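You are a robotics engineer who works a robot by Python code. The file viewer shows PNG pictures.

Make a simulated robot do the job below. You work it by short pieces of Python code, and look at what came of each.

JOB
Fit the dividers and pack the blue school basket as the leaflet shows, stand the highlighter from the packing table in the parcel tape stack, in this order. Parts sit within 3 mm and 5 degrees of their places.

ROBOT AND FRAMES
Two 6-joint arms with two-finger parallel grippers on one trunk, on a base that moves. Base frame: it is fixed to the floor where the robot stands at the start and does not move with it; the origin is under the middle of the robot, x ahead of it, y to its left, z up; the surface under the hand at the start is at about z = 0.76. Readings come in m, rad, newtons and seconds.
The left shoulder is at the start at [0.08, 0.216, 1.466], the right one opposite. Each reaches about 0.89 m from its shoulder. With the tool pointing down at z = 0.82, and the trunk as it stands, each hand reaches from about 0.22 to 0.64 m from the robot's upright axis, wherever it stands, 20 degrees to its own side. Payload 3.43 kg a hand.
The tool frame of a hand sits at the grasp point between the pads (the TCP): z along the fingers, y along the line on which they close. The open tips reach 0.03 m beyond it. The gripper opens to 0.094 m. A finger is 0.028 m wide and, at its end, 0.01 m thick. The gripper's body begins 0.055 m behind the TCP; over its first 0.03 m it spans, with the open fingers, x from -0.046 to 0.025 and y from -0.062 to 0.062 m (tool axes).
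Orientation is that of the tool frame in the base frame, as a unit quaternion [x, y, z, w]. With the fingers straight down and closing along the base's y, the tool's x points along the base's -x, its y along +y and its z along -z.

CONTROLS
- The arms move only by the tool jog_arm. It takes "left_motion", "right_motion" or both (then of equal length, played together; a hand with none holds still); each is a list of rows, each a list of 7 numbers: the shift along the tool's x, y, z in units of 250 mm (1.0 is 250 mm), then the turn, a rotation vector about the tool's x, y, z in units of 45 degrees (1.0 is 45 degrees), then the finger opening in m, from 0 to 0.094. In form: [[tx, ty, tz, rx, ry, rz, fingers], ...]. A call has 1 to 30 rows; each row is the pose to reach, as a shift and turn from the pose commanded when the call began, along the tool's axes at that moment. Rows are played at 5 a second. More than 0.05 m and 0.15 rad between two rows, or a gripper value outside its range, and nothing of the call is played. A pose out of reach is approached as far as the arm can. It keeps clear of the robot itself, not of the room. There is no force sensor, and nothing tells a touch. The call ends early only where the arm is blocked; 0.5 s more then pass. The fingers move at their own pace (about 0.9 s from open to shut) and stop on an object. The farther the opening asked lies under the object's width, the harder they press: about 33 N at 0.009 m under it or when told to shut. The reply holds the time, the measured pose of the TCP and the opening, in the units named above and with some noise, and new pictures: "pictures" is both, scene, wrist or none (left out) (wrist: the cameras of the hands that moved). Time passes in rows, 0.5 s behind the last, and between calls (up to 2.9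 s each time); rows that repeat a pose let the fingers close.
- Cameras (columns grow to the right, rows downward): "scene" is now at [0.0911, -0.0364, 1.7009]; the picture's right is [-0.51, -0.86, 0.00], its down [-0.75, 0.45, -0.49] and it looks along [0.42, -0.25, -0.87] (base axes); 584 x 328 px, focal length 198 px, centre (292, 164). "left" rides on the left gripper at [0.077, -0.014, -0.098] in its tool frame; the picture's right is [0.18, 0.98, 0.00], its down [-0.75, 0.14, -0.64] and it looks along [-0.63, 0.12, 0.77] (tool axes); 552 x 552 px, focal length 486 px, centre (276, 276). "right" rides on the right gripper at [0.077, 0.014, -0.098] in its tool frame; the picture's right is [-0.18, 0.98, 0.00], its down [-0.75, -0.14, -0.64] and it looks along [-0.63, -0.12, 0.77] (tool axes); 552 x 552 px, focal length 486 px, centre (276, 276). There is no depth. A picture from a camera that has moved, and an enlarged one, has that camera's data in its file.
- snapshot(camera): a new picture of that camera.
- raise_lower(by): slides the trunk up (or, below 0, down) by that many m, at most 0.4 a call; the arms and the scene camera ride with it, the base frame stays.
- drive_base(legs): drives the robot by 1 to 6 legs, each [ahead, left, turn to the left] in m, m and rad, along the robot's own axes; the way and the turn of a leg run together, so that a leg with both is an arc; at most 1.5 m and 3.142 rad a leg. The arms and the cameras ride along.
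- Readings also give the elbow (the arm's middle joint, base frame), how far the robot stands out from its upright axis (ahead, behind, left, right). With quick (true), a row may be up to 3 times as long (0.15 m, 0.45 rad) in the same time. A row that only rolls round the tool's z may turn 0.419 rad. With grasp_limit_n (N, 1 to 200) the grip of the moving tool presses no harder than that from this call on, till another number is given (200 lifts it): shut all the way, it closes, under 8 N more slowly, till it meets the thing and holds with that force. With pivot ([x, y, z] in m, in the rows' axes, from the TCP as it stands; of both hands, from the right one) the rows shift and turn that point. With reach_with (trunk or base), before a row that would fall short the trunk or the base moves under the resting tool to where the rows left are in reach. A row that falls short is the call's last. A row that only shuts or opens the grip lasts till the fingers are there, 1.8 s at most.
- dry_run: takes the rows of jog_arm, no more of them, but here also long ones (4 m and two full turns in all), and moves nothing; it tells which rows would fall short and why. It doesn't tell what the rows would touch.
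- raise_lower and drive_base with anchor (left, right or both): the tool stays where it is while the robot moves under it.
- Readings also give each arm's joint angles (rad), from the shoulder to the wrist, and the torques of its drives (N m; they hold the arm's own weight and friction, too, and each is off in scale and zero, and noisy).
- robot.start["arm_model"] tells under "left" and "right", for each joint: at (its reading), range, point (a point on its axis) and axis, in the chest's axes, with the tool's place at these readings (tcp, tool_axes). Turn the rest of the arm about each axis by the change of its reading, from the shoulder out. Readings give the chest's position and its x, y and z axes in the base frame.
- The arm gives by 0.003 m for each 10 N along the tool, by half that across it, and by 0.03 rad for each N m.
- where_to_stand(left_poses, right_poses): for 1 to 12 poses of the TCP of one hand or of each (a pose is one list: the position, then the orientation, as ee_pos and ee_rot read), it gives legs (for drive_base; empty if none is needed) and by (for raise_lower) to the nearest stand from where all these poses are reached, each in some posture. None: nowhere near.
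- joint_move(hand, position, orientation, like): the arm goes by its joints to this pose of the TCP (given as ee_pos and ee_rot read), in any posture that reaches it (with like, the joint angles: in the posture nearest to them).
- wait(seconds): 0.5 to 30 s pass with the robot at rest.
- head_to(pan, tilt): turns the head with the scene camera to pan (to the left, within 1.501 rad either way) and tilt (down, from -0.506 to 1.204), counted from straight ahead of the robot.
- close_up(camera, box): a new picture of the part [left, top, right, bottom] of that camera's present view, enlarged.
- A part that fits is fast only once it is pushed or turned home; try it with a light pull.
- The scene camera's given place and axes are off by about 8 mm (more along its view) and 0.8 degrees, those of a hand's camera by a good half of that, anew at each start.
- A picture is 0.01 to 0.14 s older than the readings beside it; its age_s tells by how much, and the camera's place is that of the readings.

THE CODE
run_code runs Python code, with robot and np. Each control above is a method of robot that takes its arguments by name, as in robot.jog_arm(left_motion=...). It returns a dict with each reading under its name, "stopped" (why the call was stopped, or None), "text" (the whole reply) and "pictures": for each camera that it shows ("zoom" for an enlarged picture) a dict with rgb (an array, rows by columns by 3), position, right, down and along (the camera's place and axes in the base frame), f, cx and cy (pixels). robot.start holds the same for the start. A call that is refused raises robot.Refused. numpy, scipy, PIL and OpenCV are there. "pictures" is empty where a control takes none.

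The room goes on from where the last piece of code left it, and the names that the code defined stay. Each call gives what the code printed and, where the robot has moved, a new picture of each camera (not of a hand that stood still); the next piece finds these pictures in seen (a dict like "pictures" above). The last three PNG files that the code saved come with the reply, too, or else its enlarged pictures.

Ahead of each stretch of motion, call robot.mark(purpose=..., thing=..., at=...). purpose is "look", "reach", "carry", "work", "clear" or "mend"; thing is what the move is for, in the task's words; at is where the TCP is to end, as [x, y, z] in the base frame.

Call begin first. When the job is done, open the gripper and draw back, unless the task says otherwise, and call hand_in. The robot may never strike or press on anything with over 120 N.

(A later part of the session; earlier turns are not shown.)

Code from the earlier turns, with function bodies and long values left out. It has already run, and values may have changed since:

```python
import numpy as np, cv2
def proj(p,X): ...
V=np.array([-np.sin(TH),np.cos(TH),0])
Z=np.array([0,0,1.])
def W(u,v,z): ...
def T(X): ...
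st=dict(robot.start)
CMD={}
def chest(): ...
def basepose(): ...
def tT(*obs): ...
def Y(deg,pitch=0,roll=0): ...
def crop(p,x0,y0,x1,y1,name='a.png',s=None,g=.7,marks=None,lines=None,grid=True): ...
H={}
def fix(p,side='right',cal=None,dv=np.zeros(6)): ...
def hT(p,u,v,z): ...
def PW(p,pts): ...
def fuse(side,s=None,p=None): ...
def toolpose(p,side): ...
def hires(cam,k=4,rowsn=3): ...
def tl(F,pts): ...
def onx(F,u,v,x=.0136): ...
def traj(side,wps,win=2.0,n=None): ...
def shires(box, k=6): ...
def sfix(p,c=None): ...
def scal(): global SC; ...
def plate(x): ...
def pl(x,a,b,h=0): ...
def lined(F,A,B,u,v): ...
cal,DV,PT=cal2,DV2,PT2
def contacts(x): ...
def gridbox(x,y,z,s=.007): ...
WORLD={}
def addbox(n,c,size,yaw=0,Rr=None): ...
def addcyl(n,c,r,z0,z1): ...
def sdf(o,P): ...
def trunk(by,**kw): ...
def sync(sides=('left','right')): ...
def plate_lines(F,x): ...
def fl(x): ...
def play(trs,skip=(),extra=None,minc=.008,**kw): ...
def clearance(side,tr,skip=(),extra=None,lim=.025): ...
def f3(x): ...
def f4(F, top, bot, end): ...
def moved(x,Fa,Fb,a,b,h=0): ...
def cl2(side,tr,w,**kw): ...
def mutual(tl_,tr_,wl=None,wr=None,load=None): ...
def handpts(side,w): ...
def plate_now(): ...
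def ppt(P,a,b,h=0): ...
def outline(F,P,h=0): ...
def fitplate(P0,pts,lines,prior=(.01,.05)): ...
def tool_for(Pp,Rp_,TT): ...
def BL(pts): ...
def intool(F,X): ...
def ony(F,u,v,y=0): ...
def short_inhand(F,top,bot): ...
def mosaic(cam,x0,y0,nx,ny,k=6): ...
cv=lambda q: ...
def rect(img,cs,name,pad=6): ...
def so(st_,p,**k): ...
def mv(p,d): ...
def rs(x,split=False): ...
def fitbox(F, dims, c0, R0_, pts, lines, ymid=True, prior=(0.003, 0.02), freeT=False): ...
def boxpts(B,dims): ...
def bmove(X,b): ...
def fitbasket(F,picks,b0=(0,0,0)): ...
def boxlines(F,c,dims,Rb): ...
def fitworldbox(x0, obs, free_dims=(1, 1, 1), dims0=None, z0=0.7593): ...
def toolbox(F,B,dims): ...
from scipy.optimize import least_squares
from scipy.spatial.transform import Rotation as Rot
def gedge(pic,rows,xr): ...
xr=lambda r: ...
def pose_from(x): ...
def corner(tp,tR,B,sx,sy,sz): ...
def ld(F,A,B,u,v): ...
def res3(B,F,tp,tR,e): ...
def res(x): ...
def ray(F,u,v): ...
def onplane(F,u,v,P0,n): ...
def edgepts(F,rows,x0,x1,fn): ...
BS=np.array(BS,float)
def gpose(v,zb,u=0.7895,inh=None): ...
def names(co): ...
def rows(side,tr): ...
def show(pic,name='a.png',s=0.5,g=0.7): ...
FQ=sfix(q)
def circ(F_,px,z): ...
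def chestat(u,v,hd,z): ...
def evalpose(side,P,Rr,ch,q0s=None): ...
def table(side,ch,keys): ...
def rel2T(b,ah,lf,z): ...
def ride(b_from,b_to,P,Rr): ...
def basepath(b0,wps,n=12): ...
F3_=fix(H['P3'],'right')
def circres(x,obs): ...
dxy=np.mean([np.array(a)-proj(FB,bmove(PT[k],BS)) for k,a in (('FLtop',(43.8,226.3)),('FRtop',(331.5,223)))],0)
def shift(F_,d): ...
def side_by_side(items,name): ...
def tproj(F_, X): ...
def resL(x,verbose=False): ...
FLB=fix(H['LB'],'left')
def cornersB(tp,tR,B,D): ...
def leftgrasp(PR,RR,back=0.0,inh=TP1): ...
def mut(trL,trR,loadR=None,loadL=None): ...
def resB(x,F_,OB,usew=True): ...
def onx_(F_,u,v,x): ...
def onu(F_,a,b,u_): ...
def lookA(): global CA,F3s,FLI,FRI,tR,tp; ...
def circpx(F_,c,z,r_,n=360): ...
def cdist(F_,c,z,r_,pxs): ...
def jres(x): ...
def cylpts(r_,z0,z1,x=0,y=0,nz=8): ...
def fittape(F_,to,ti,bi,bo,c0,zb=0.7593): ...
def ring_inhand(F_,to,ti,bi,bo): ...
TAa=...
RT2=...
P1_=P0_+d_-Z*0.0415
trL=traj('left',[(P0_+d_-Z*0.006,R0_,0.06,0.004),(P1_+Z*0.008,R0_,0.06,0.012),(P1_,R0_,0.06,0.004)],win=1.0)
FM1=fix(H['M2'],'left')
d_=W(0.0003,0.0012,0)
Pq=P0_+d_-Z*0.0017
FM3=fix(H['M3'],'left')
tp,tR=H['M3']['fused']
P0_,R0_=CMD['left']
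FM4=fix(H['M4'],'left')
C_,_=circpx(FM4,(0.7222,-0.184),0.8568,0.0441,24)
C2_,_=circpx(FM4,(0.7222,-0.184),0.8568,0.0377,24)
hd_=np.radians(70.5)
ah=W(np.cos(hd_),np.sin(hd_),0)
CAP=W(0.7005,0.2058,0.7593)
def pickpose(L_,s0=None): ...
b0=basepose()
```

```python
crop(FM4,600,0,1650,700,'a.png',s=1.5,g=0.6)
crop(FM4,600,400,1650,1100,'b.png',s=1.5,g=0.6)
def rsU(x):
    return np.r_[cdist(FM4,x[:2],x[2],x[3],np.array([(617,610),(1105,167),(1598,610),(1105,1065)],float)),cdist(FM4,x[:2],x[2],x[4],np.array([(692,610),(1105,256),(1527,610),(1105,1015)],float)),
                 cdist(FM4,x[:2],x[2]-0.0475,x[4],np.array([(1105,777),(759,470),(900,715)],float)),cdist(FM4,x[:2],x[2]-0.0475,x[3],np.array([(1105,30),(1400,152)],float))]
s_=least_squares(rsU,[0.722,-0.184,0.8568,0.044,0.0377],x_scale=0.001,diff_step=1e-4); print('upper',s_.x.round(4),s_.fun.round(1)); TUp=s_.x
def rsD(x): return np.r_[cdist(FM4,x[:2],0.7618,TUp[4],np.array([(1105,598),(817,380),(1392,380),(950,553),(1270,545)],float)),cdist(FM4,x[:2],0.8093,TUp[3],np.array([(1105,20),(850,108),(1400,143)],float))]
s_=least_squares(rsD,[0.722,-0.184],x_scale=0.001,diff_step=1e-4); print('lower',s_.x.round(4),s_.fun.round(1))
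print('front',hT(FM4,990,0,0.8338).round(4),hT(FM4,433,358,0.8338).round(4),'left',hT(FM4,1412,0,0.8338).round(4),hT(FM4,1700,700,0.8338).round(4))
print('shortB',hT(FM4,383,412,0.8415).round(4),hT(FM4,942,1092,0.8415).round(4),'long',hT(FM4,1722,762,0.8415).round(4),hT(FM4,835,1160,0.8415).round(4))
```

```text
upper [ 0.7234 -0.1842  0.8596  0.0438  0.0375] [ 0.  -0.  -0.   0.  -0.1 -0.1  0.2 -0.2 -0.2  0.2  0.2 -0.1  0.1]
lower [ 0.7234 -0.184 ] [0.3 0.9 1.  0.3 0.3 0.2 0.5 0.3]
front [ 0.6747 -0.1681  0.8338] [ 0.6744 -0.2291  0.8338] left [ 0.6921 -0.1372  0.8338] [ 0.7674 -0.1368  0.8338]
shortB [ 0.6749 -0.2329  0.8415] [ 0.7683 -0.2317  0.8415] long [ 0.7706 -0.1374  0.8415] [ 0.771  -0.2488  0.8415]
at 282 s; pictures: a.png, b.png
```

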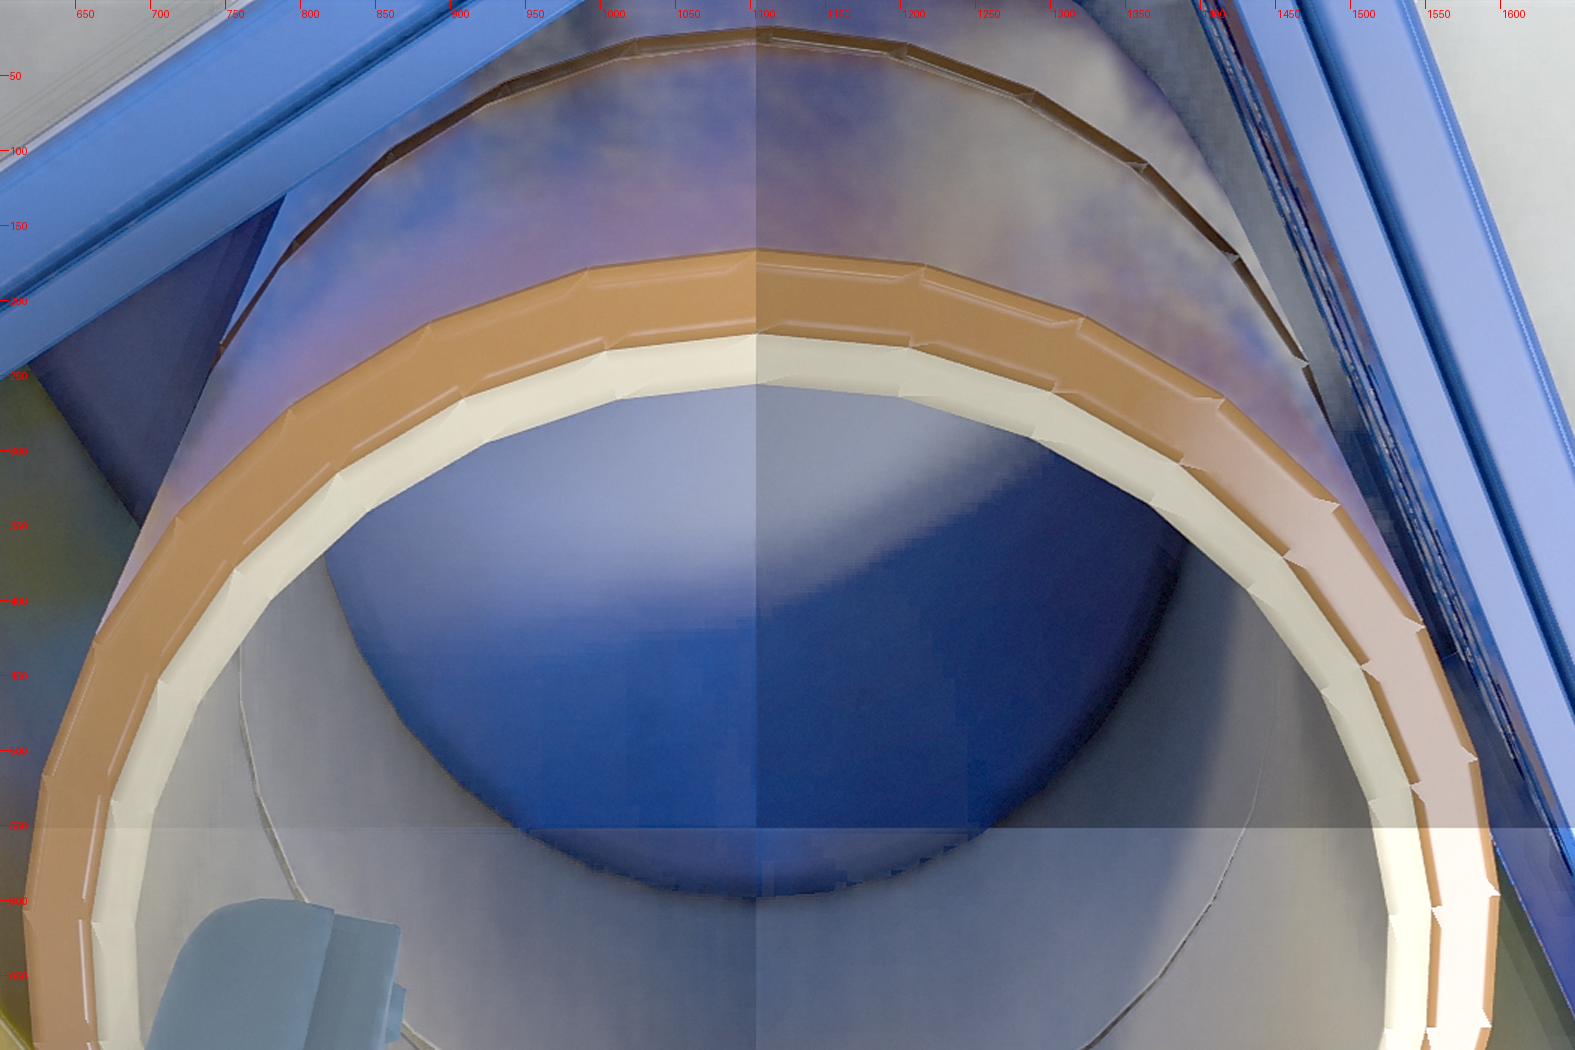

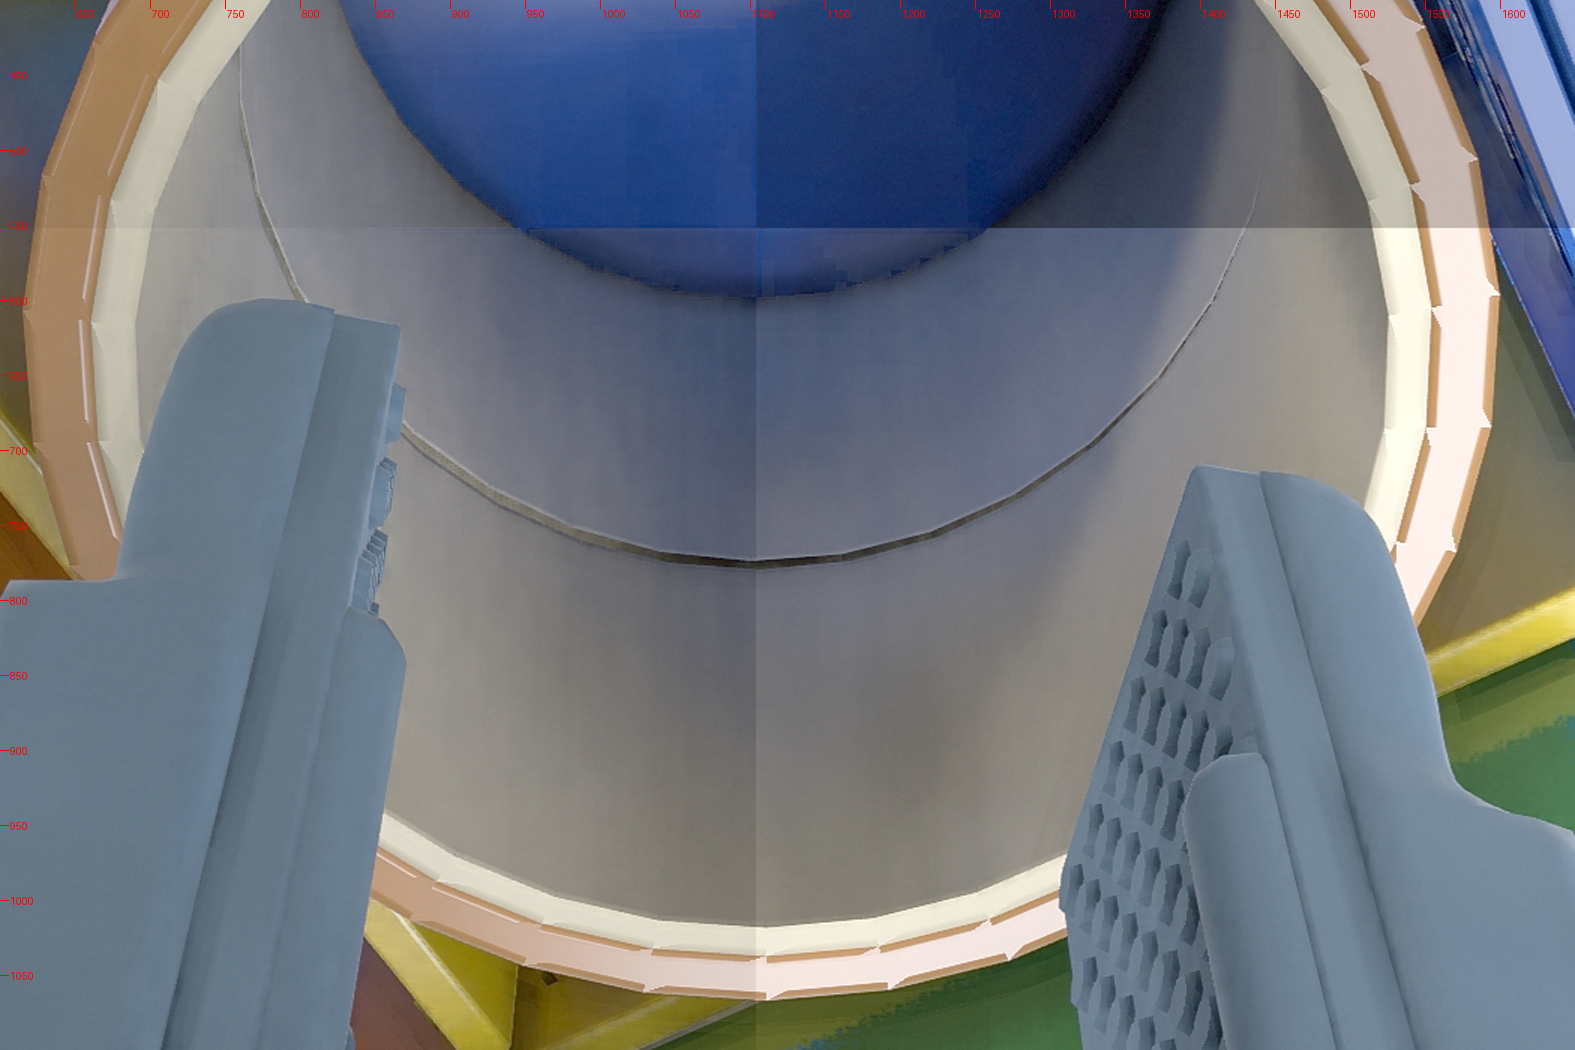

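```python
side_by_side([(FLB,(0,550,520,1150),1.3),(F3_,(560,320,760,560),3)],'a.png')
crop(FQ,255,135,320,240,'b.png',s=10)
HLn,HLw,HLt=0.110,0.0245,0.015
def placepose(L_,yaw,off=0.016,tilt=0.0,c=(0.7234,-0.1843)):
    Pp,Rp=pickpose(L_)
    Rh=Rot.from_matrix(np.c_[ah,np.cross(Z,ah),Z]); ch_=CAP-ah*HLn/2+Z*HLt/2
    inh=(Rp.inv().apply(ch_-Pp),Rp.inv()*Rh)
    d=W(np.cos(np.radians(yaw)),np.sin(np.radians(yaw)),0)
    Rs=Rot.from_matrix(np.c_[Z,np.cross(-d,Z),-d]); Rs=Rot.from_rotvec(np.cross(Z,d)*np.radians(tilt))*Rs
    base=W(c[0],c[1],0.7618)+d*off
    return (*tool_for(base+Rs.apply([HLn/2,0,0]),Rs,inh),inh)
for L_ in (25,30,35):
  for yaw in (-95,-110,-125,-140):
    s=''
    for z in (1.49,1.455,1.43,1.41):
        P_,R_,_=placepose(L_,yaw); c_=chestat(*b0,z)
        q_,e,mg,cl,_=evalpose('left',P_,R_,c_,[np.array([0.6,0.4,0,0.8,-1.2,-1.5,-1.5]),np.array([0.6,0.4,0,0.8,1.2,-1.5,-1.5])])
        q2,e2,mg2,cl2,_=evalpose('left',P_+Z*0.115,R_,c_,[q_])
        s+=' | %.2f '%z+('el %.2f mg %.2f/%.2f(%.0f) cl %.3f'%(q_[3],mg,mg2,e2*1000,cl) if e<0.001 else '  -- %3.0f mm                   '%(e*1000))
    print(L_,yaw,s)
```

```text
25 -95  | 1.49   --   5 mm                    | 1.46 el 0.71 mg 0.61/0.42(0) cl 0.071 | 1.43 el 0.90 mg 0.56/0.38(0) cl 0.041 | 1.41 el 1.02 mg 0.52/0.36(0) cl 0.021
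25 -110  | 1.49   --  33 mm                    | 1.46   --  11 mm                    | 1.43 el 0.44 mg 0.40/0.19(0) cl 0.117 | 1.41 el 0.68 mg 0.37/0.16(0) cl 0.076
25 -125  | 1.49   --  60 mm                    | 1.46   --  39 mm                    | 1.43   --  25 mm                    | 1.41   --  14 mm                   
25 -140  | 1.49   --  85 mm                    | 1.46   --  65 mm                    | 1.43   --  52 mm                    | 1.41   --  42 mm                   
30 -95  | 1.49 el 0.51 mg 0.48/0.47(0) cl 0.112 | 1.46 el 0.85 mg 0.62/0.41(0) cl 0.065 | 1.43 el 1.01 mg 0.57/0.37(0) cl 0.039 | 1.41 el 1.11 mg 0.53/0.34(0) cl 0.021
30 -110  | 1.49   --  21 mm                    | 1.46 el 0.27 mg 0.23/0.23(0) cl 0.154 | 1.43 el 0.67 mg 0.43/0.19(0) cl 0.092 | 1.41 el 0.83 mg 0.37/0.16(0) cl 0.063
30 -125  | 1.49   --  47 mm                    | 1.46   --  27 mm                    | 1.43   --  14 mm                    | 1.41   --   3 mm                   
30 -140  | 1.49   --  72 mm                    | 1.46   --  53 mm                    | 1.43   --  40 mm                    | 1.41   --  29 mm                   
35 -95  | 1.49 el 0.70 mg 0.67/0.46(0) cl 0.100 | 1.46 el 0.96 mg 0.63/0.40(0) cl 0.062 | 1.43 el 1.09 mg 0.57/0.35(0) cl 0.039 | 1.41 el 1.18 mg 0.53/0.32(0) cl 0.022
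35 -110  | 1.49   --  10 mm                    | 1.46 el 0.62 mg 0.51/0.23(0) cl 0.116 | 1.43 el 0.82 mg 0.43/0.18(0) cl 0.080 | 1.41 el 0.94 mg 0.38/0.15(0) cl 0.056
35 -125  | 1.49   --  35 mm                    | 1.46   --  15 mm                    | 1.43   --   2 mm                    | 1.41 el 0.57 mg 0.31/0.00(0) cl 0.118
35 -140  | 1.49   --  59 mm                    | 1.46   --  40 mm                    | 1.43   --  27 mm                    | 1.41   --  17 mm
at 282 s; pictures: a.png, b.png
```

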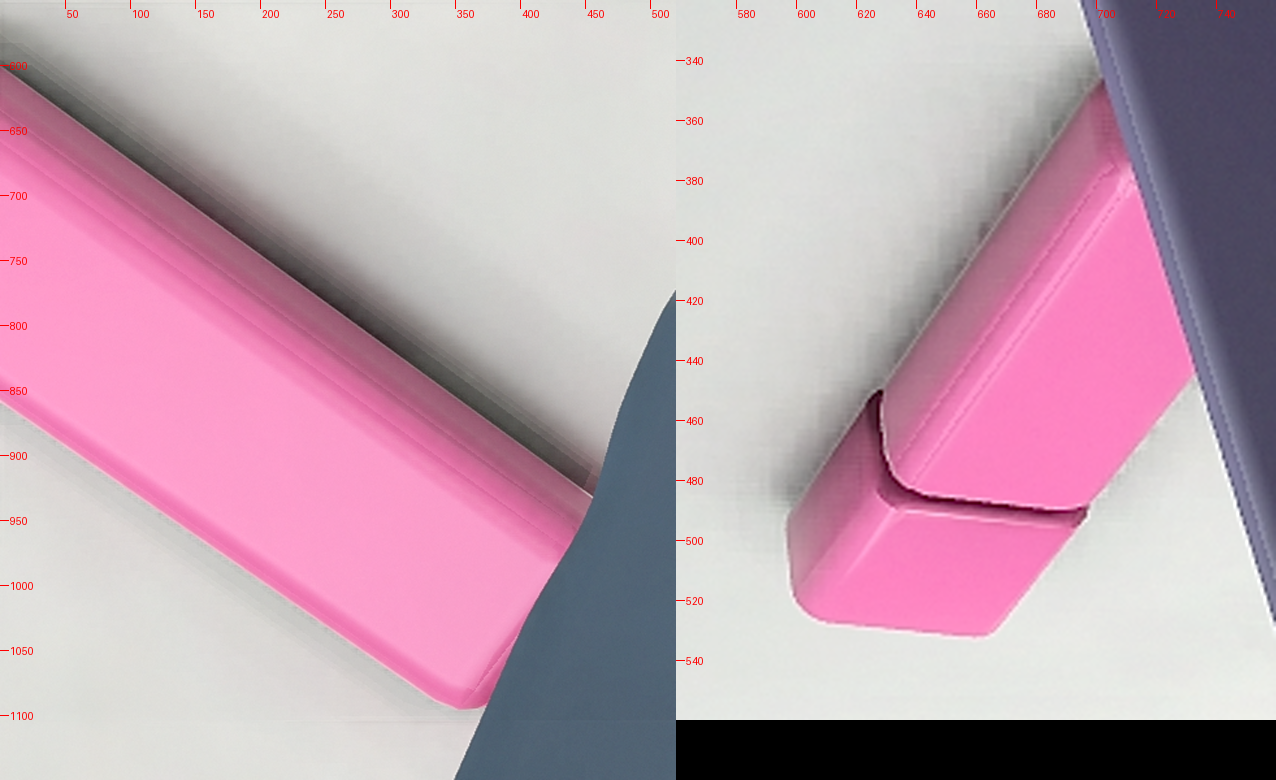

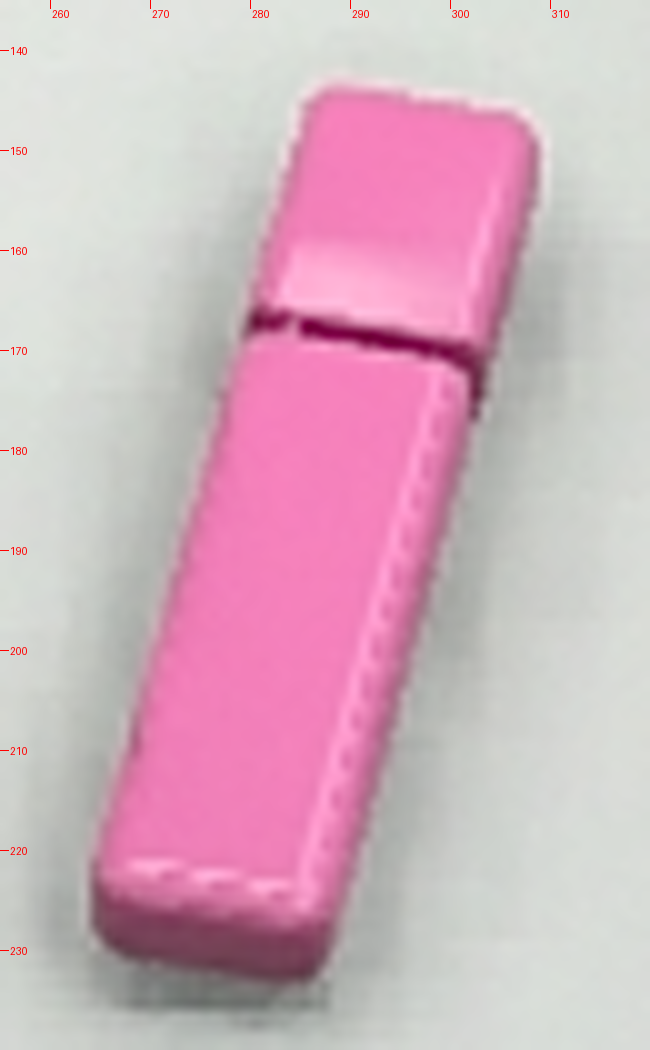

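```python
GH,RH=pickpose(30); print(T(GH))
HH=GH+Z*0.035
c_=chestat(*b0,1.425)
for nm,P_,R_ in [('grasp',GH,RH),('hover',HH,RH),('hover2',HH,Y(70.5,-25))]:
    q_,e,mg,cl,_=evalpose('left',P_,R_,c_); print(nm,'err %.0f mg %.2f cl %.3f'%(e*1000,mg,cl),q_.round(2))
trL=traj('left',[(W(0.735,-0.10,0.935),Y(-15),0.045,0.035,0.14),(W(0.73,0.08,0.91),Y(40,-10),0.045,0.04,0.14),(HH+Z*0.045-V*0.012,Y(68,-26),0.045,0.035,0.13),(HH+Z*0.03,RH,0.045,0.012,0.06)])
play({'left':trL},dry=True)
```

```text
[0.6994 0.2027 0.7939]
grasp err 0 mg 0.45 cl 0.093 [ 1.42  0.58  0.    0.54  0.32 -1.55  0.6 ]
hover err 0 mg 0.28 cl 0.076 [ 1.42  0.48  0.    0.83  0.32 -1.73  0.67]
hover2 err 0 mg 0.29 cl 0.065 [ 1.39  0.42  0.    0.96  0.28 -1.72  0.7 ]
left 18 rows; near: {}
18 rows; DRY: every row is in reach
left rows 18 ik err 0.0 mm, joint margin 0.19, arm axis-leaflet 0.090 qmin [ 0.39  0.25  0.    0.83 -0.   -1.82 -0.18] qmax [ 1.41  0.48  0.    1.5   0.32 -1.68  0.68]
at 282 s; pictures: scene
```

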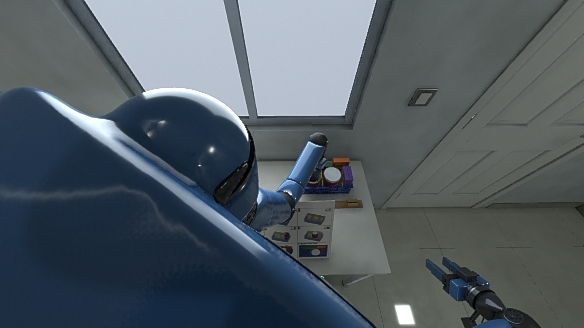

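```python
robot.mark(purpose='reach',thing='highlighter on the packing table',at=[float(x) for x in GH])
trL=traj('left',[(W(0.735,-0.10,0.935),Y(-15),0.045,0.035,0.14),(W(0.73,0.08,0.91),Y(40,-10),0.045,0.04,0.14),(HH+Z*0.04-V*0.012,Y(68,-26),0.045,0.035,0.13),(HH+Z*0.022,RH,0.045,0.012,0.06)])
r=play({'left':trL},pictures='none')
H['N1']=hires('left')
r=trunk(-0.026)
H['N2']=hires('left'); FN2=fix(H['N2'],'left'); FN1=fix(H['N1'],'left')
mk=[tuple(proj(FN2,CAP+np.cross(Z,ah)*s*0.0122+Z*0.015-ah*l)) for s in (1,-1) for l in (0,0.035,0.11)]
crop(FN2,500,0,1800,1400,'a.png',s=0.8,marks=mk)
```

```text
left 19 rows; near: {}
t 285.7 stopped None base [0.0713, -0.0696, -1.225] chest z 1.4567
left T [0.6997 0.2037 0.8514] err mm [0.3 1.  0.5] rot err deg [ 0.32  0.01 -0.2 ] w 0.0447 q [1.415, 0.506, 0.0, 0.77, 0.318, -1.689, 0.649]
t 286.7 stopped None base [0.0713, -0.0696, -1.225] chest z 1.4296
at 287 s; pictures: scene, right, left, a.png
```

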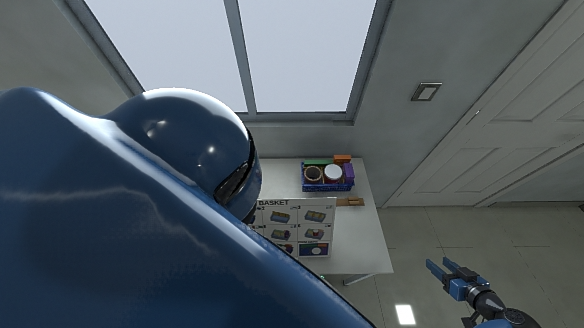

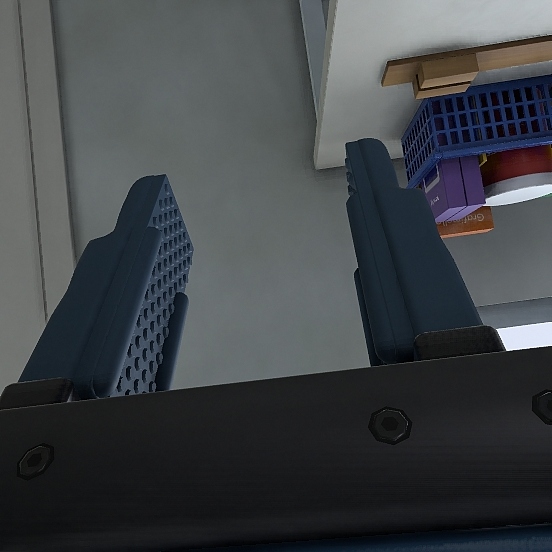

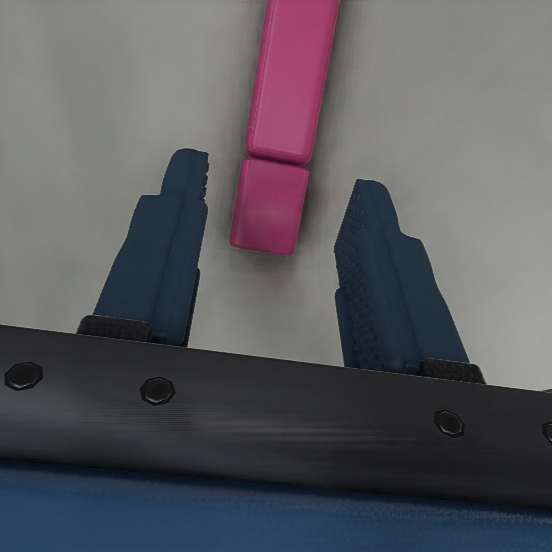

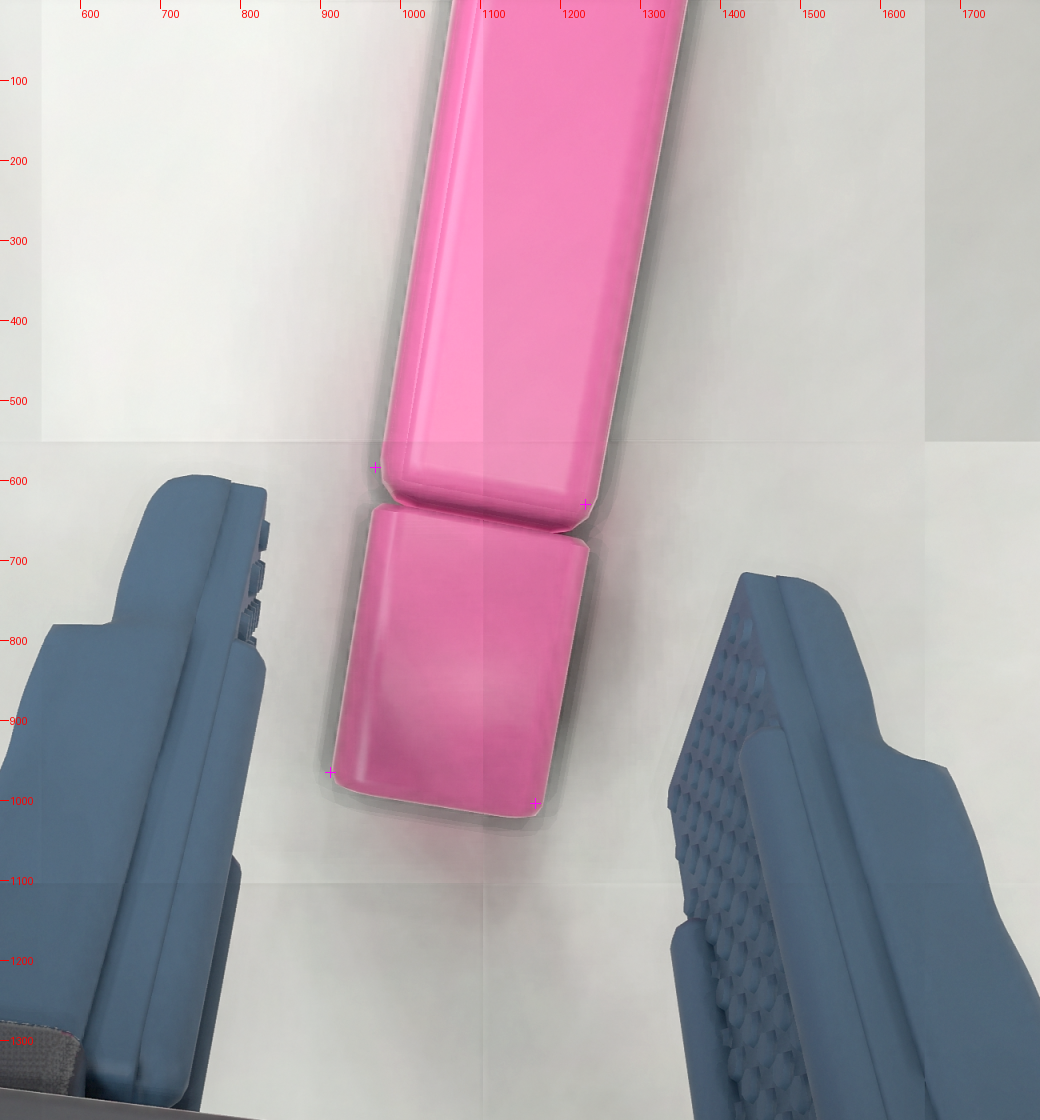

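```python
g=tT((FN2,1108,645),(FQ,291,168.6),(F3_,664,489)); print('groove top',g)
for z in (0.770,0.774):
    Lp=[hT(FN2,a,b,z) for a,b in [(1062,0),(977,560),(916,965)]]; Rp=[hT(FN2,a,b,z) for a,b in [(1358,0),(1247,610),(1177,1000)]]
    dl=Lp[2]-Lp[0]; dr=Rp[2]-Rp[0]
    print(z,'yaw',np.degrees(np.arctan2(dl[1],dl[0])).round(2),np.degrees(np.arctan2(dr[1],dr[0])).round(2),'w',np.linalg.norm(Lp[2]-Rp[2]).round(4),np.linalg.norm(Lp[1]-Rp[1]).round(4),'end',hT(FN2,1043,1004,z).round(4),'mid',((Lp[2]+Rp[2])/2).round(4))
print('tail bottom edge',hT(FQ,276,232.3,0.7605).round(4),'tail top',hT(FQ,276,225,0.7745).round(4),'cap top',hT(FQ,297,144.5,0.7745).round(4))
print('side bottom edge',[hT(FLB,a,b,0.7605).round(4) for a,b in [(0,600),(455,932)]],'far top edge',[hT(FLB,a,b,0.774).round(4) for a,b in [(0,858),(330,1088)]])
crop(FN1,800,0,1500,1100,'a.png',s=1)
print(T(H['N2']['fused'][0]),T(CMD['left'][0]))
```

```text
[0.6885 0.1757 0.774 ] [[2.6, -5.9], [-0.5, -0.9], [-2.4, -2.2]]
groove top [0.6885 0.1757 0.774 ]
0.77 yaw 70.19 69.85 w 0.0255 0.0257 end [0.7006 0.2082 0.77  ] mid [0.6998 0.2063 0.77  ]
0.774 yaw 70.19 69.85 w 0.0249 0.0251 end [0.7008 0.2076 0.774 ] mid [0.7    0.2057 0.774 ]
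tail bottom edge [0.6626 0.1024 0.7605] tail top [0.662  0.1003 0.7745] cap top [0.7002 0.2067 0.7745]
side bottom edge [array([0.6508, 0.1108, 0.7605]), array([0.6746, 0.1752, 0.7605])] far top edge [array([0.6793, 0.1219, 0.774 ]), array([0.6963, 0.1672, 0.774 ])]
[0.6992 0.2036 0.8248] [0.6993 0.2041 0.8251]
at 287 s; pictures: a.png
```

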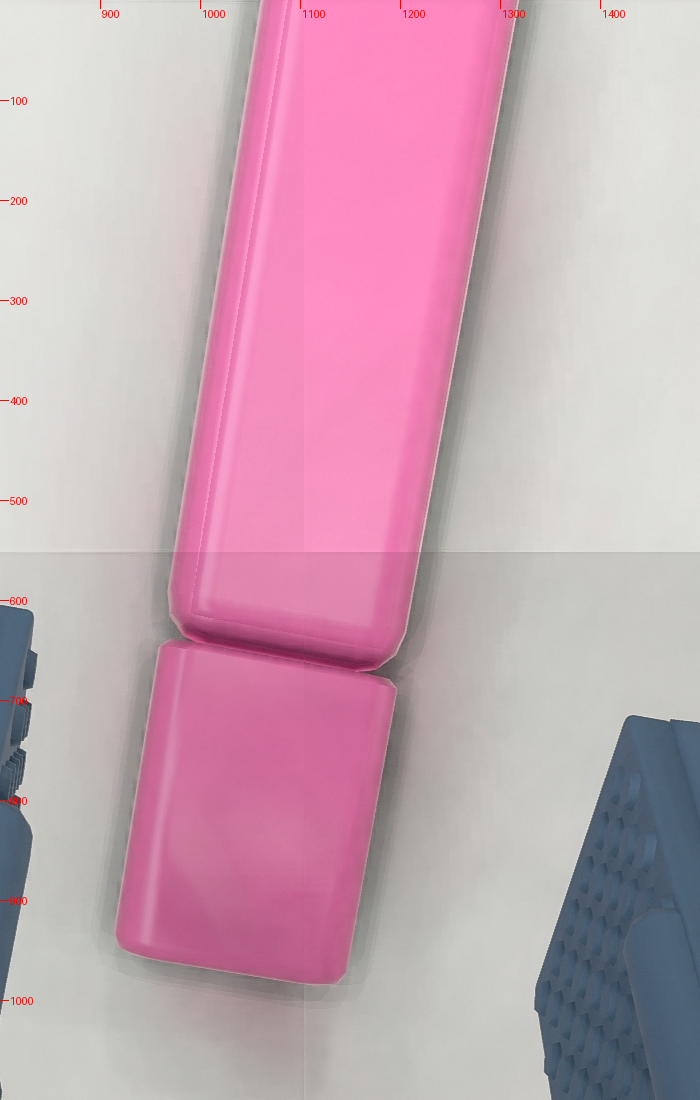

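```python
hd_=np.radians(70.1); ah=W(np.cos(hd_),np.sin(hd_),0); CAP=W(0.7005,0.2080,0.7593)
HLn,HLw,HLt=0.1133,0.0255,0.0155
RH=Y(70.1,-30); tip=CAP-ah*0.018+Z*(0.0025+0.00675); GH=tip-RH.apply([0,0,0.0298])
tp,tR=H['N2']['fused']; P0_,R0_=CMD['left']
P1_=P0_+(GH-tp); R1_=RH*tR.inv()*R0_
print(T(GH),T(P1_),np.degrees((R1_*R0_.inv()).as_rotvec()))
trL=traj('left',[(P1_+Z*0.008,R1_,0.045,0.01),(P1_+Z*0.0005,R1_,0.045,0.004)],win=1.0)
r=play({'left':trL},skip=('marker',),minc=0.001,pictures='none')
H['N3']=hires('left'); FN3=fix(H['N3'],'left'); tp,tR=H['N3']['fused']
print('tip corner z',min((tp+tR.apply([sx*0.0135,sy*0.022,0.0298]))[2] for sx in (1,-1) for sy in (1,-1)),'cap in tool',tR.inv().apply(CAP+Z*0.008-tp).round(4))
mk=[tuple(proj(FN3,CAP+np.cross(Z,ah)*s*HLw/2+Z*0.011-ah*l)) for s in (1,-1) for l in (0,0.034,0.07)]
crop(FN3,500,0,1800,1400,'a.png',s=0.8,marks=mk); print(st['left_joint torques'])
```

```text
[0.6994 0.2051 0.7944] [0.6995 0.2055 0.7946] [-0.3631  0.1853 -0.2284]
left 6 rows; near: {'fing-table': (2.9, 5)}
t 288.3 stopped None base [0.0713, -0.0696, -1.225] chest z 1.4296
left T [0.6994 0.2047 0.7946] err mm [-0.1 -0.8 -0.5] rot err deg [-0.13 -0.07  0.22] w 0.0447 q [1.419, 0.628, 0.0, 0.436, 0.319, -1.492, 0.578]
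tip corner z 0.7617134968219743 cap in tool [-0.016  -0.0001  0.0219]
[-0.97, 16.29, 0.41, 6.02, 0.35, -0.67, 0.13]
at 288 s; pictures: scene, left, a.png
```

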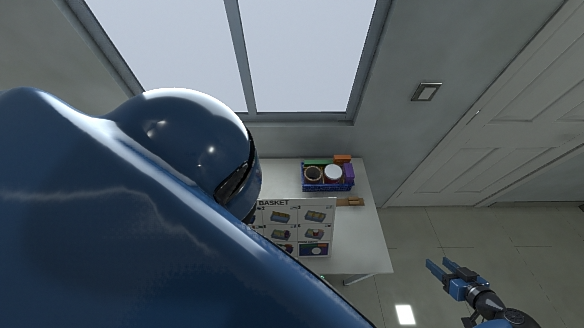

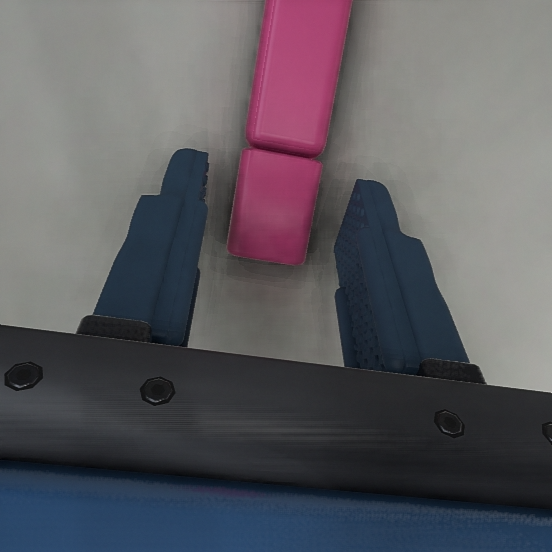

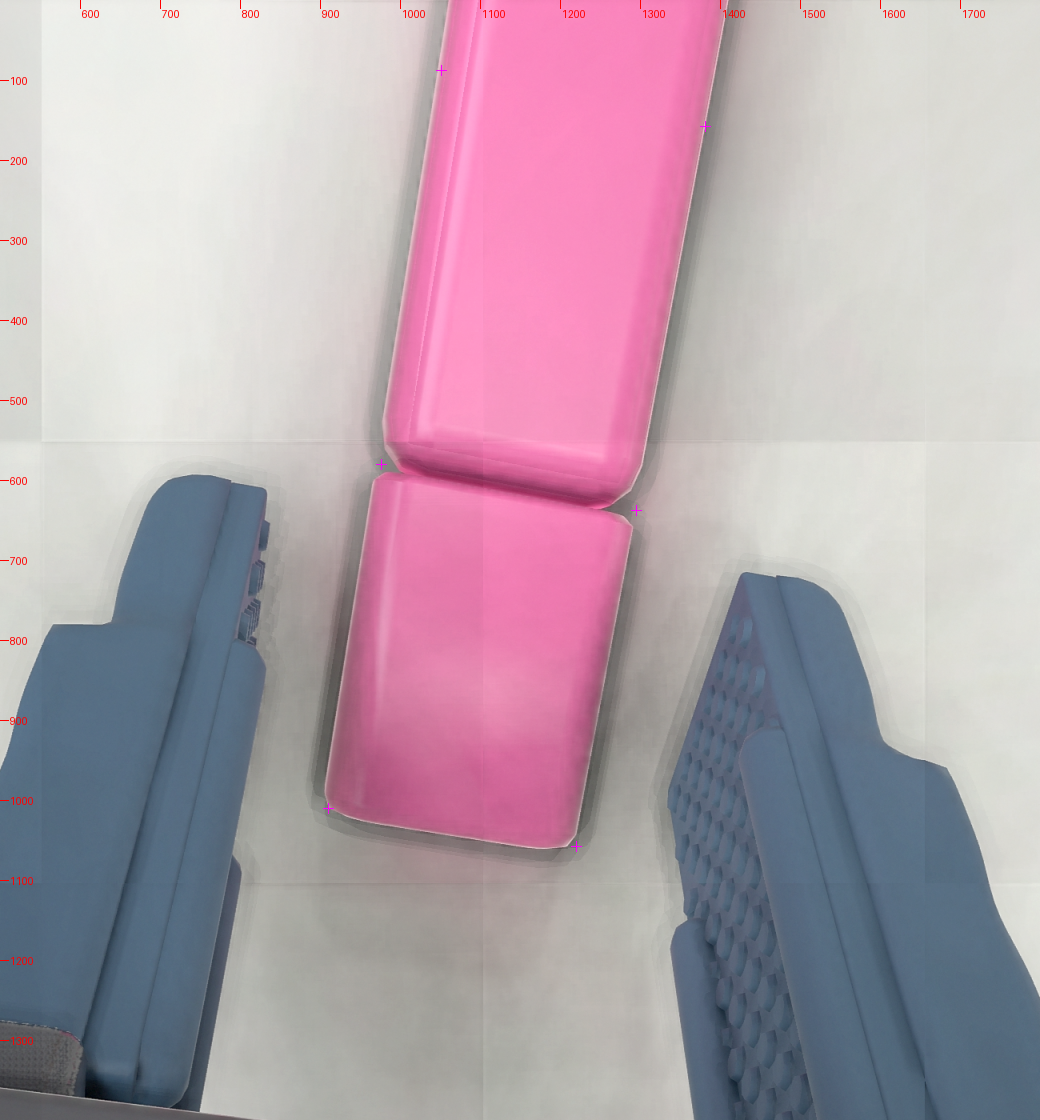

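```python
r=play({'left':[(*CMD['left'],0.0)]},skip=('marker',),minc=0.001,grasp_limit_n=20,pictures='none')
H['N4']=hires('left'); FN4=fix(H['N4'],'left'); tp,tR=H['N4']['fused']
Rh=Rot.from_matrix(np.c_[ah,np.cross(Z,ah),Z]); Rin=tR.inv()*Rh; ax=Rin.apply([1,0,0]); ang=np.arctan2(ax[0],ax[2])
xb=np.array([np.sin(ang),0,np.cos(ang)]); Rin2=Rot.from_matrix(np.c_[xb,[0,1,0],np.cross(xb,[0,1,0])])
Ct=tR.inv().apply(CAP+Z*HLt/2-tp); print(Ct.round(4),np.degrees(ang),np.degrees((Rin2.inv()*Rin).as_rotvec())); Ct[1]=0
THL=(Ct-xb*HLn/2,Rin2); DHL=(HLn,HLw,HLt); LHL=boxpts(THL,DHL)
assert 0.022<st['left_width']<0.028
WORLD.pop('marker')
robot.mark(purpose='carry',thing='highlighter, to stand it in the parcel tape stack',at=[float(x) for x in W(0.725,-0.16,0.87)])
r=trunk(0.028)
H['N5']=hires('left'); FN5=fix(H['N5'],'left')
side_by_side([(FN4,(700,0,1600,1300),0.8),(FN5,(700,0,1600,1300),0.8)],'a.png')
print(st['left_width'],chest())
```

```text
left 1 rows; near: {'fing-table': (2.9, 0)}
t 289.6 stopped None base [0.0713, -0.0696, -1.225] chest z 1.4296
left T [0.699  0.2047 0.7946] err mm [-0.5 -0.9 -0.5] rot err deg [-0.15  0.07  0.08] w 0.0258 q [1.419, 0.628, 0.0, 0.436, 0.319, -1.492, 0.578]
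[-0.0163 -0.0004  0.0221] -120.07509590677745 [ 0.0411 -0.0001 -0.1446]
t 290.6 stopped None base [0.0712, -0.0696, -1.225] chest z 1.459
0.0257 [0.07, -0.0703, 1.459, np.float64(-1.224503061172962)]
at 291 s; pictures: scene, right, left, a.png
```

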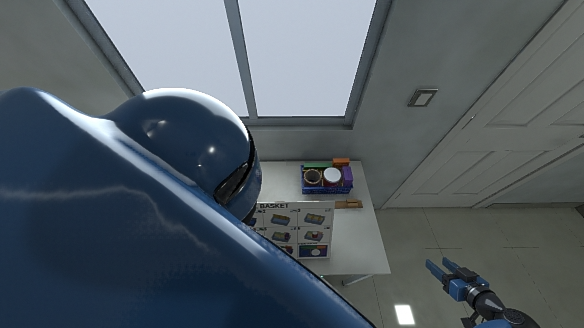

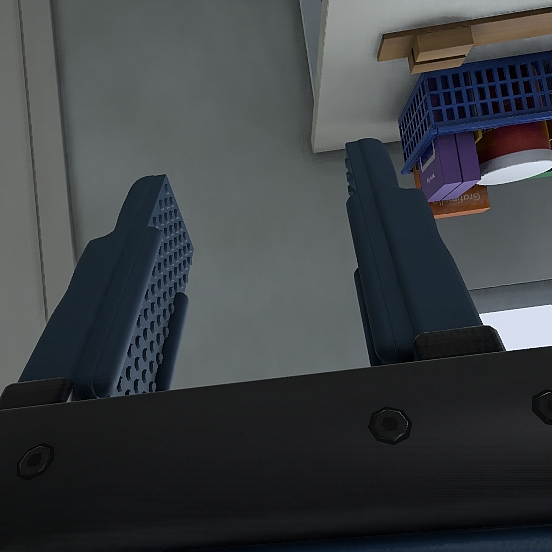

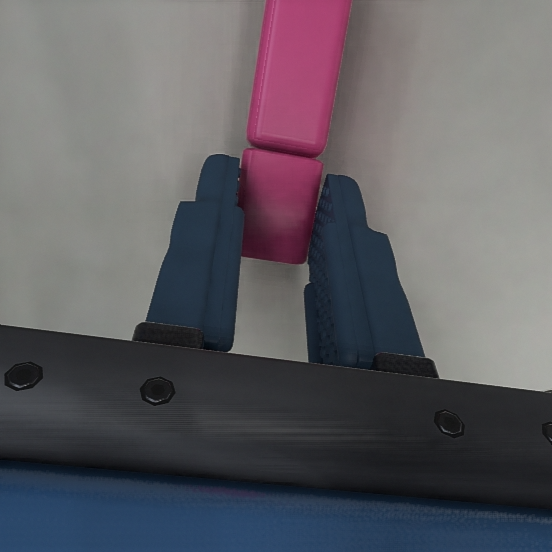

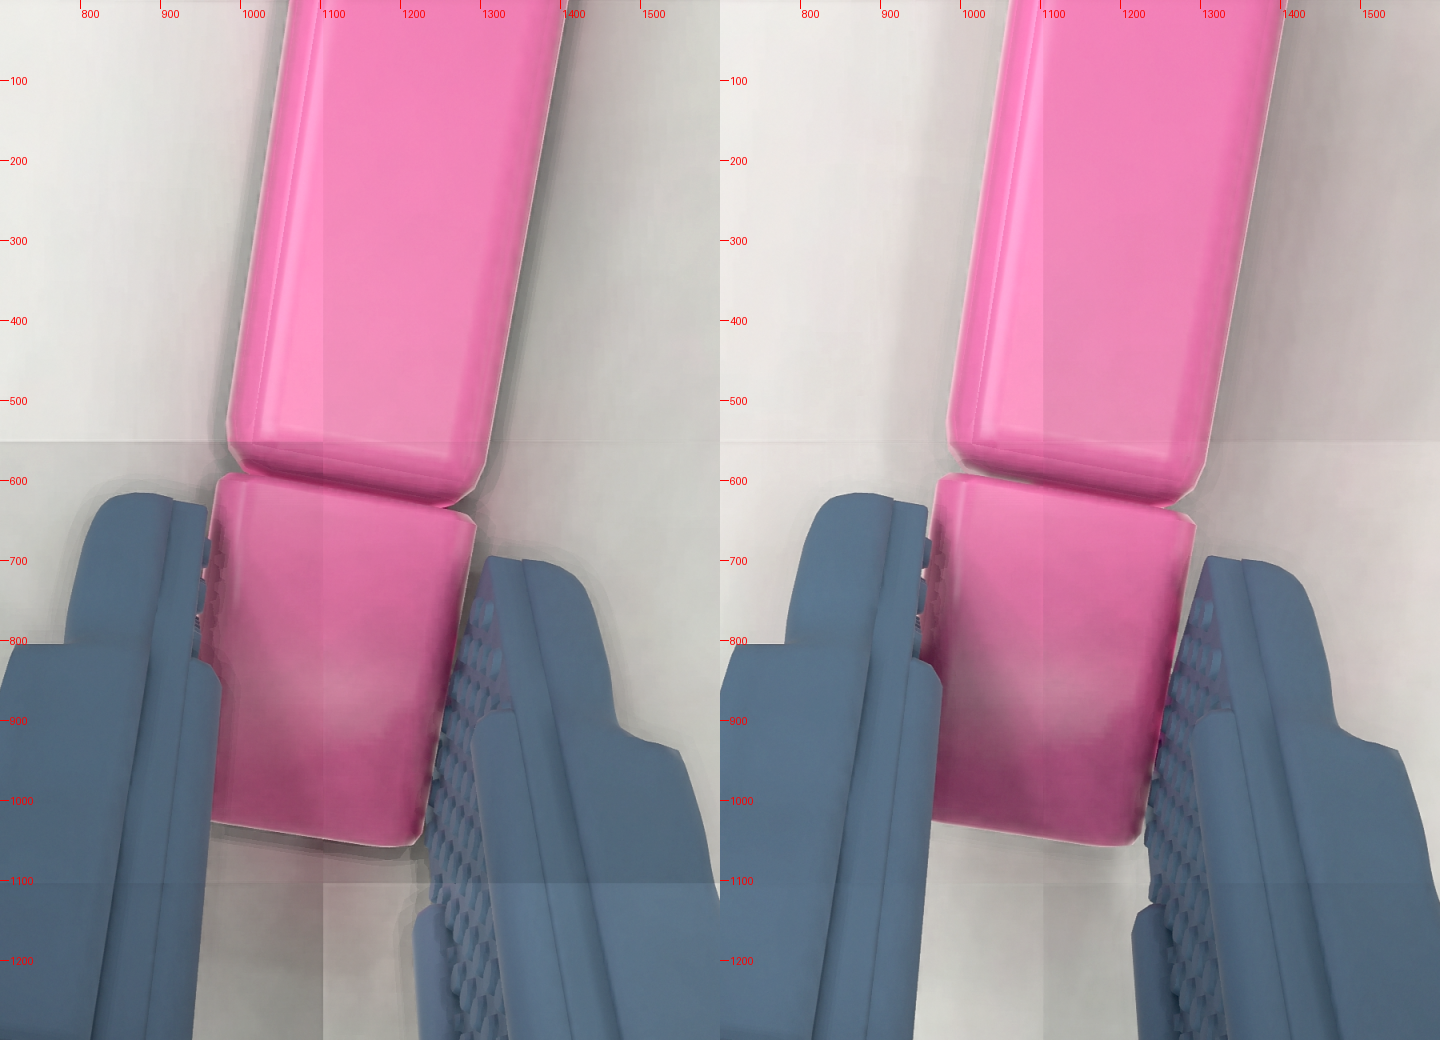

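```python
SC_=np.array([0.7236,-0.1843]); ZT=0.8595
def ringdist(Pw):
    d=np.array([T(p) for p in Pw]); r_=np.hypot(d[:,0]-SC_[0],d[:,1]-SC_[1])
    dr=np.maximum(0.0375-r_,r_-0.044); dz=d[:,2]-ZT
    return np.where((dr>0)|(dz>0),np.hypot(np.maximum(dr,0),np.maximum(dz,0)),np.maximum(dr,dz)).min()
def fingerpts(w):
    out=[]
    for sg in (1,-1):
        for z in np.arange(-0.055,0.0301,0.001):
            th=0.011 if z>0.004 else 0.0155
            for x in (-0.0135,0,0.0135):
                for y in (0,th/2,th): out.append([x,sg*(w/2+y),z])
    return np.array(out)
def placeHL(yaw,off,tilt=1.5):
    d=W(np.cos(np.radians(yaw)),np.sin(np.radians(yaw)),0)
    Rs=Rot.from_matrix(np.c_[Z,np.cross(-d,Z),-d]); Rs=Rot.from_rotvec(np.cross(Z,d)*np.radians(tilt))*Rs
    base=W(SC_[0],SC_[1],0.7620)+d*off
    return tool_for(base+Rs.apply([HLn/2,0,0]),Rs,THL)
for off in (0.008,0.012,0.015,0.018):
    P_,R_=placeHL(-104,off)
    print(off,'fingers',[round(1000*ringdist(P_+R_.apply(fingerpts(w))),1) for w in (0.0255,0.034)],'marker-wall',round(1000*ringdist(P_+R_.apply(LHL)),1))
ch=chest()
for yaw in (-98,-102,-105,-108):
    P_,R_=placeHL(yaw,0.015)
    q_,e,mg,cl,_=evalpose('left',P_,R_,ch,[np.array([0.6,0.4,0,0.8,-1.2,-1.5,-1.5])])
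    q2,e2,mg2,cl2,_=evalpose('left',P_+Z*0.11,R_,ch,[q_])
    q3,e3_,mg3,cl3,_=evalpose('left',P_+Z*0.05,R_,ch,[q_])
    print(yaw,round(e,4),q_.round(2),round(cl,3),'|',round(cl3,3),'|',round(e2,4),q2.round(2),round(cl2,3))
print(st['left_joint angles'])
```

```text
0.008 fingers [np.float64(1.9), np.float64(0.3)] marker-wall 15.2
0.012 fingers [np.float64(3.6), np.float64(0.9)] marker-wall 11.8
0.015 fingers [np.float64(4.9), np.float64(2.0)] marker-wall 9.2
0.018 fingers [np.float64(6.1), np.float64(3.0)] marker-wall 6.5
-98 0.0 [ 0.78  0.37  0.    0.82  1.04 -1.41 -1.93] 0.077 | 0.075 | 0.0 [ 0.78  0.25  0.    1.35  1.02 -1.63 -1.57] 0.086
-102 0.0 [ 0.77  0.42  0.    0.72  1.02 -1.45 -1.99] 0.092 | 0.084 | 0.0 [ 0.77  0.29  0.    1.29  1.02 -1.68 -1.62] 0.091
-105 0.0 [ 0.77  0.47  0.    0.64  1.01 -1.47 -2.05] 0.106 | 0.091 | 0.0 [ 0.77  0.32  0.    1.25  1.01 -1.71 -1.66] 0.095
-108 0.0 [ 0.77  0.53  0.    0.53  0.99 -1.48 -2.11] 0.123 | 0.099 | 0.0 [ 0.77  0.35  0.    1.21  1.01 -1.75 -1.7 ] 0.1
[1.419, 0.628, 0.0, 0.433, 0.319, -1.492, 0.578]
at 291 s; pictures: none, as the robot has not moved
```

```python
WORLD.pop('stack'); addcyl('stack',SC_,0.0442,0.7618,ZT)
PS,RS_=placeHL(-105,0.017); HS=PS+Z*0.11
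lw=[(W(0.712,0.175,0.885),Y(52,-16),0.0,0.025,0.12),(W(0.745,0.06,0.955),Y(-15,18),0.0,0.035,0.13),(W(0.738,-0.09,0.995),Y(-80,48),0.0,0.035,0.13),(HS+Z*0.012+V*0.008,RS_,0.0,0.03,0.1),(HS,RS_,0.0,0.008)]
trL=traj('left',lw)
print(T(PS))
clearance('left',trL,extra=LHL,lim=0.05)
play({'left':trL},extra=LHL,dry=True)
```

```text
[ 0.7255 -0.1772  0.8729]
left 32 rows; near: {'load-stack': (12.3, 31), 'load-jar': (29.7, 31), 'load-table': (31.5, 0), 'load-green': (34.3, 25), 'fing-table': (35.6, 0), 'load-shortB': (36.6, 31), 'load-long': (45.9, 25), 'load-bL': (46.2, 25), 'load-bfront': (47.9, 31)}
left 32 rows; near: {'load-stack': (12.3, 31)}
32 rows; DRY: every row is in reach
left rows 32 ik err 0.0 mm, joint margin 0.24, arm axis-leaflet 0.089 qmin [ 0.77  0.05  0.    0.55  0.09 -1.77 -1.66] qmax [ 1.41  0.58  0.    1.8   1.02 -1.52  0.59]
at 291 s; pictures: scene
```

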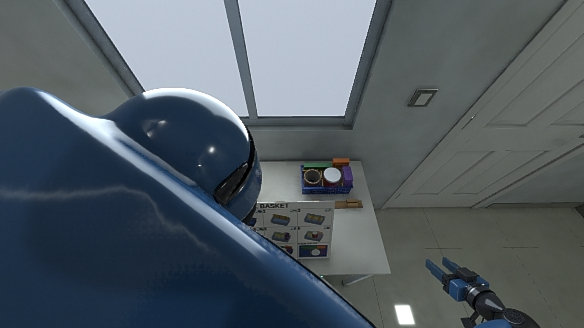

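```python
lw=[(W(0.712,0.175,0.885),Y(52,-16),0.0,0.028,0.135),(W(0.745,0.06,0.955),Y(-15,18),0.0,0.038,0.143),(W(0.738,-0.09,0.995),Y(-80,48),0.0,0.038,0.143),(HS+Z*0.012+V*0.008,RS_,0.0,0.032,0.12),(HS,RS_,0.0,0.009)]
trL=traj('left',lw); print(len(trL))
r=play({'left':trL},extra=LHL)
H['N6']=hires('left'); FN6=fix(H['N6'],'left'); tp,tR=H['N6']['fused']
def hl_ends(tp,tR): return [tp+tR.apply(THL[0]+THL[1].apply([s*HLn/2,0,0])) for s in (-1,1)]
print('tail, cap',[T(X).round(4) for X in hl_ends(tp,tR)],'target tail',(SC_+0.017*np.array([np.cos(np.radians(-105)),np.sin(np.radians(-105))])).round(4))
q=shires((284,140,360,204)); FB5=shift(sfix(q),dxy)
CH=cornersB(tp,tR,THL,DHL); C_,_=circpx(FB5,SC_,0.858,0.0375,24)
crop(FB5,0,0,460,390,'b.png',s=3,marks=[tuple(proj(FB5,X)) for X in CH.values()]+[tuple(c) for c in C_])
show(H['N6'],'a.png')
```

```text
29
left 29 rows; near: {'load-stack': (12.3, 28)}
t 296.7 stopped None base [0.0713, -0.0696, -1.225] chest z 1.459
left T [ 0.7268 -0.1758  0.9832] err mm [1.3 1.4 0.3] rot err deg [ 0.16 -0.19  0.1 ] w 0.0257 q [0.77, 0.319, 0.0, 1.257, 1.012, -1.71, -1.655]
tail, cap [array([ 0.7203, -0.1991,  0.8725]), array([ 0.7192, -0.2022,  0.9858])] target tail [ 0.7192 -0.2007]
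at 297 s; pictures: scene, left, b.png, a.png
```

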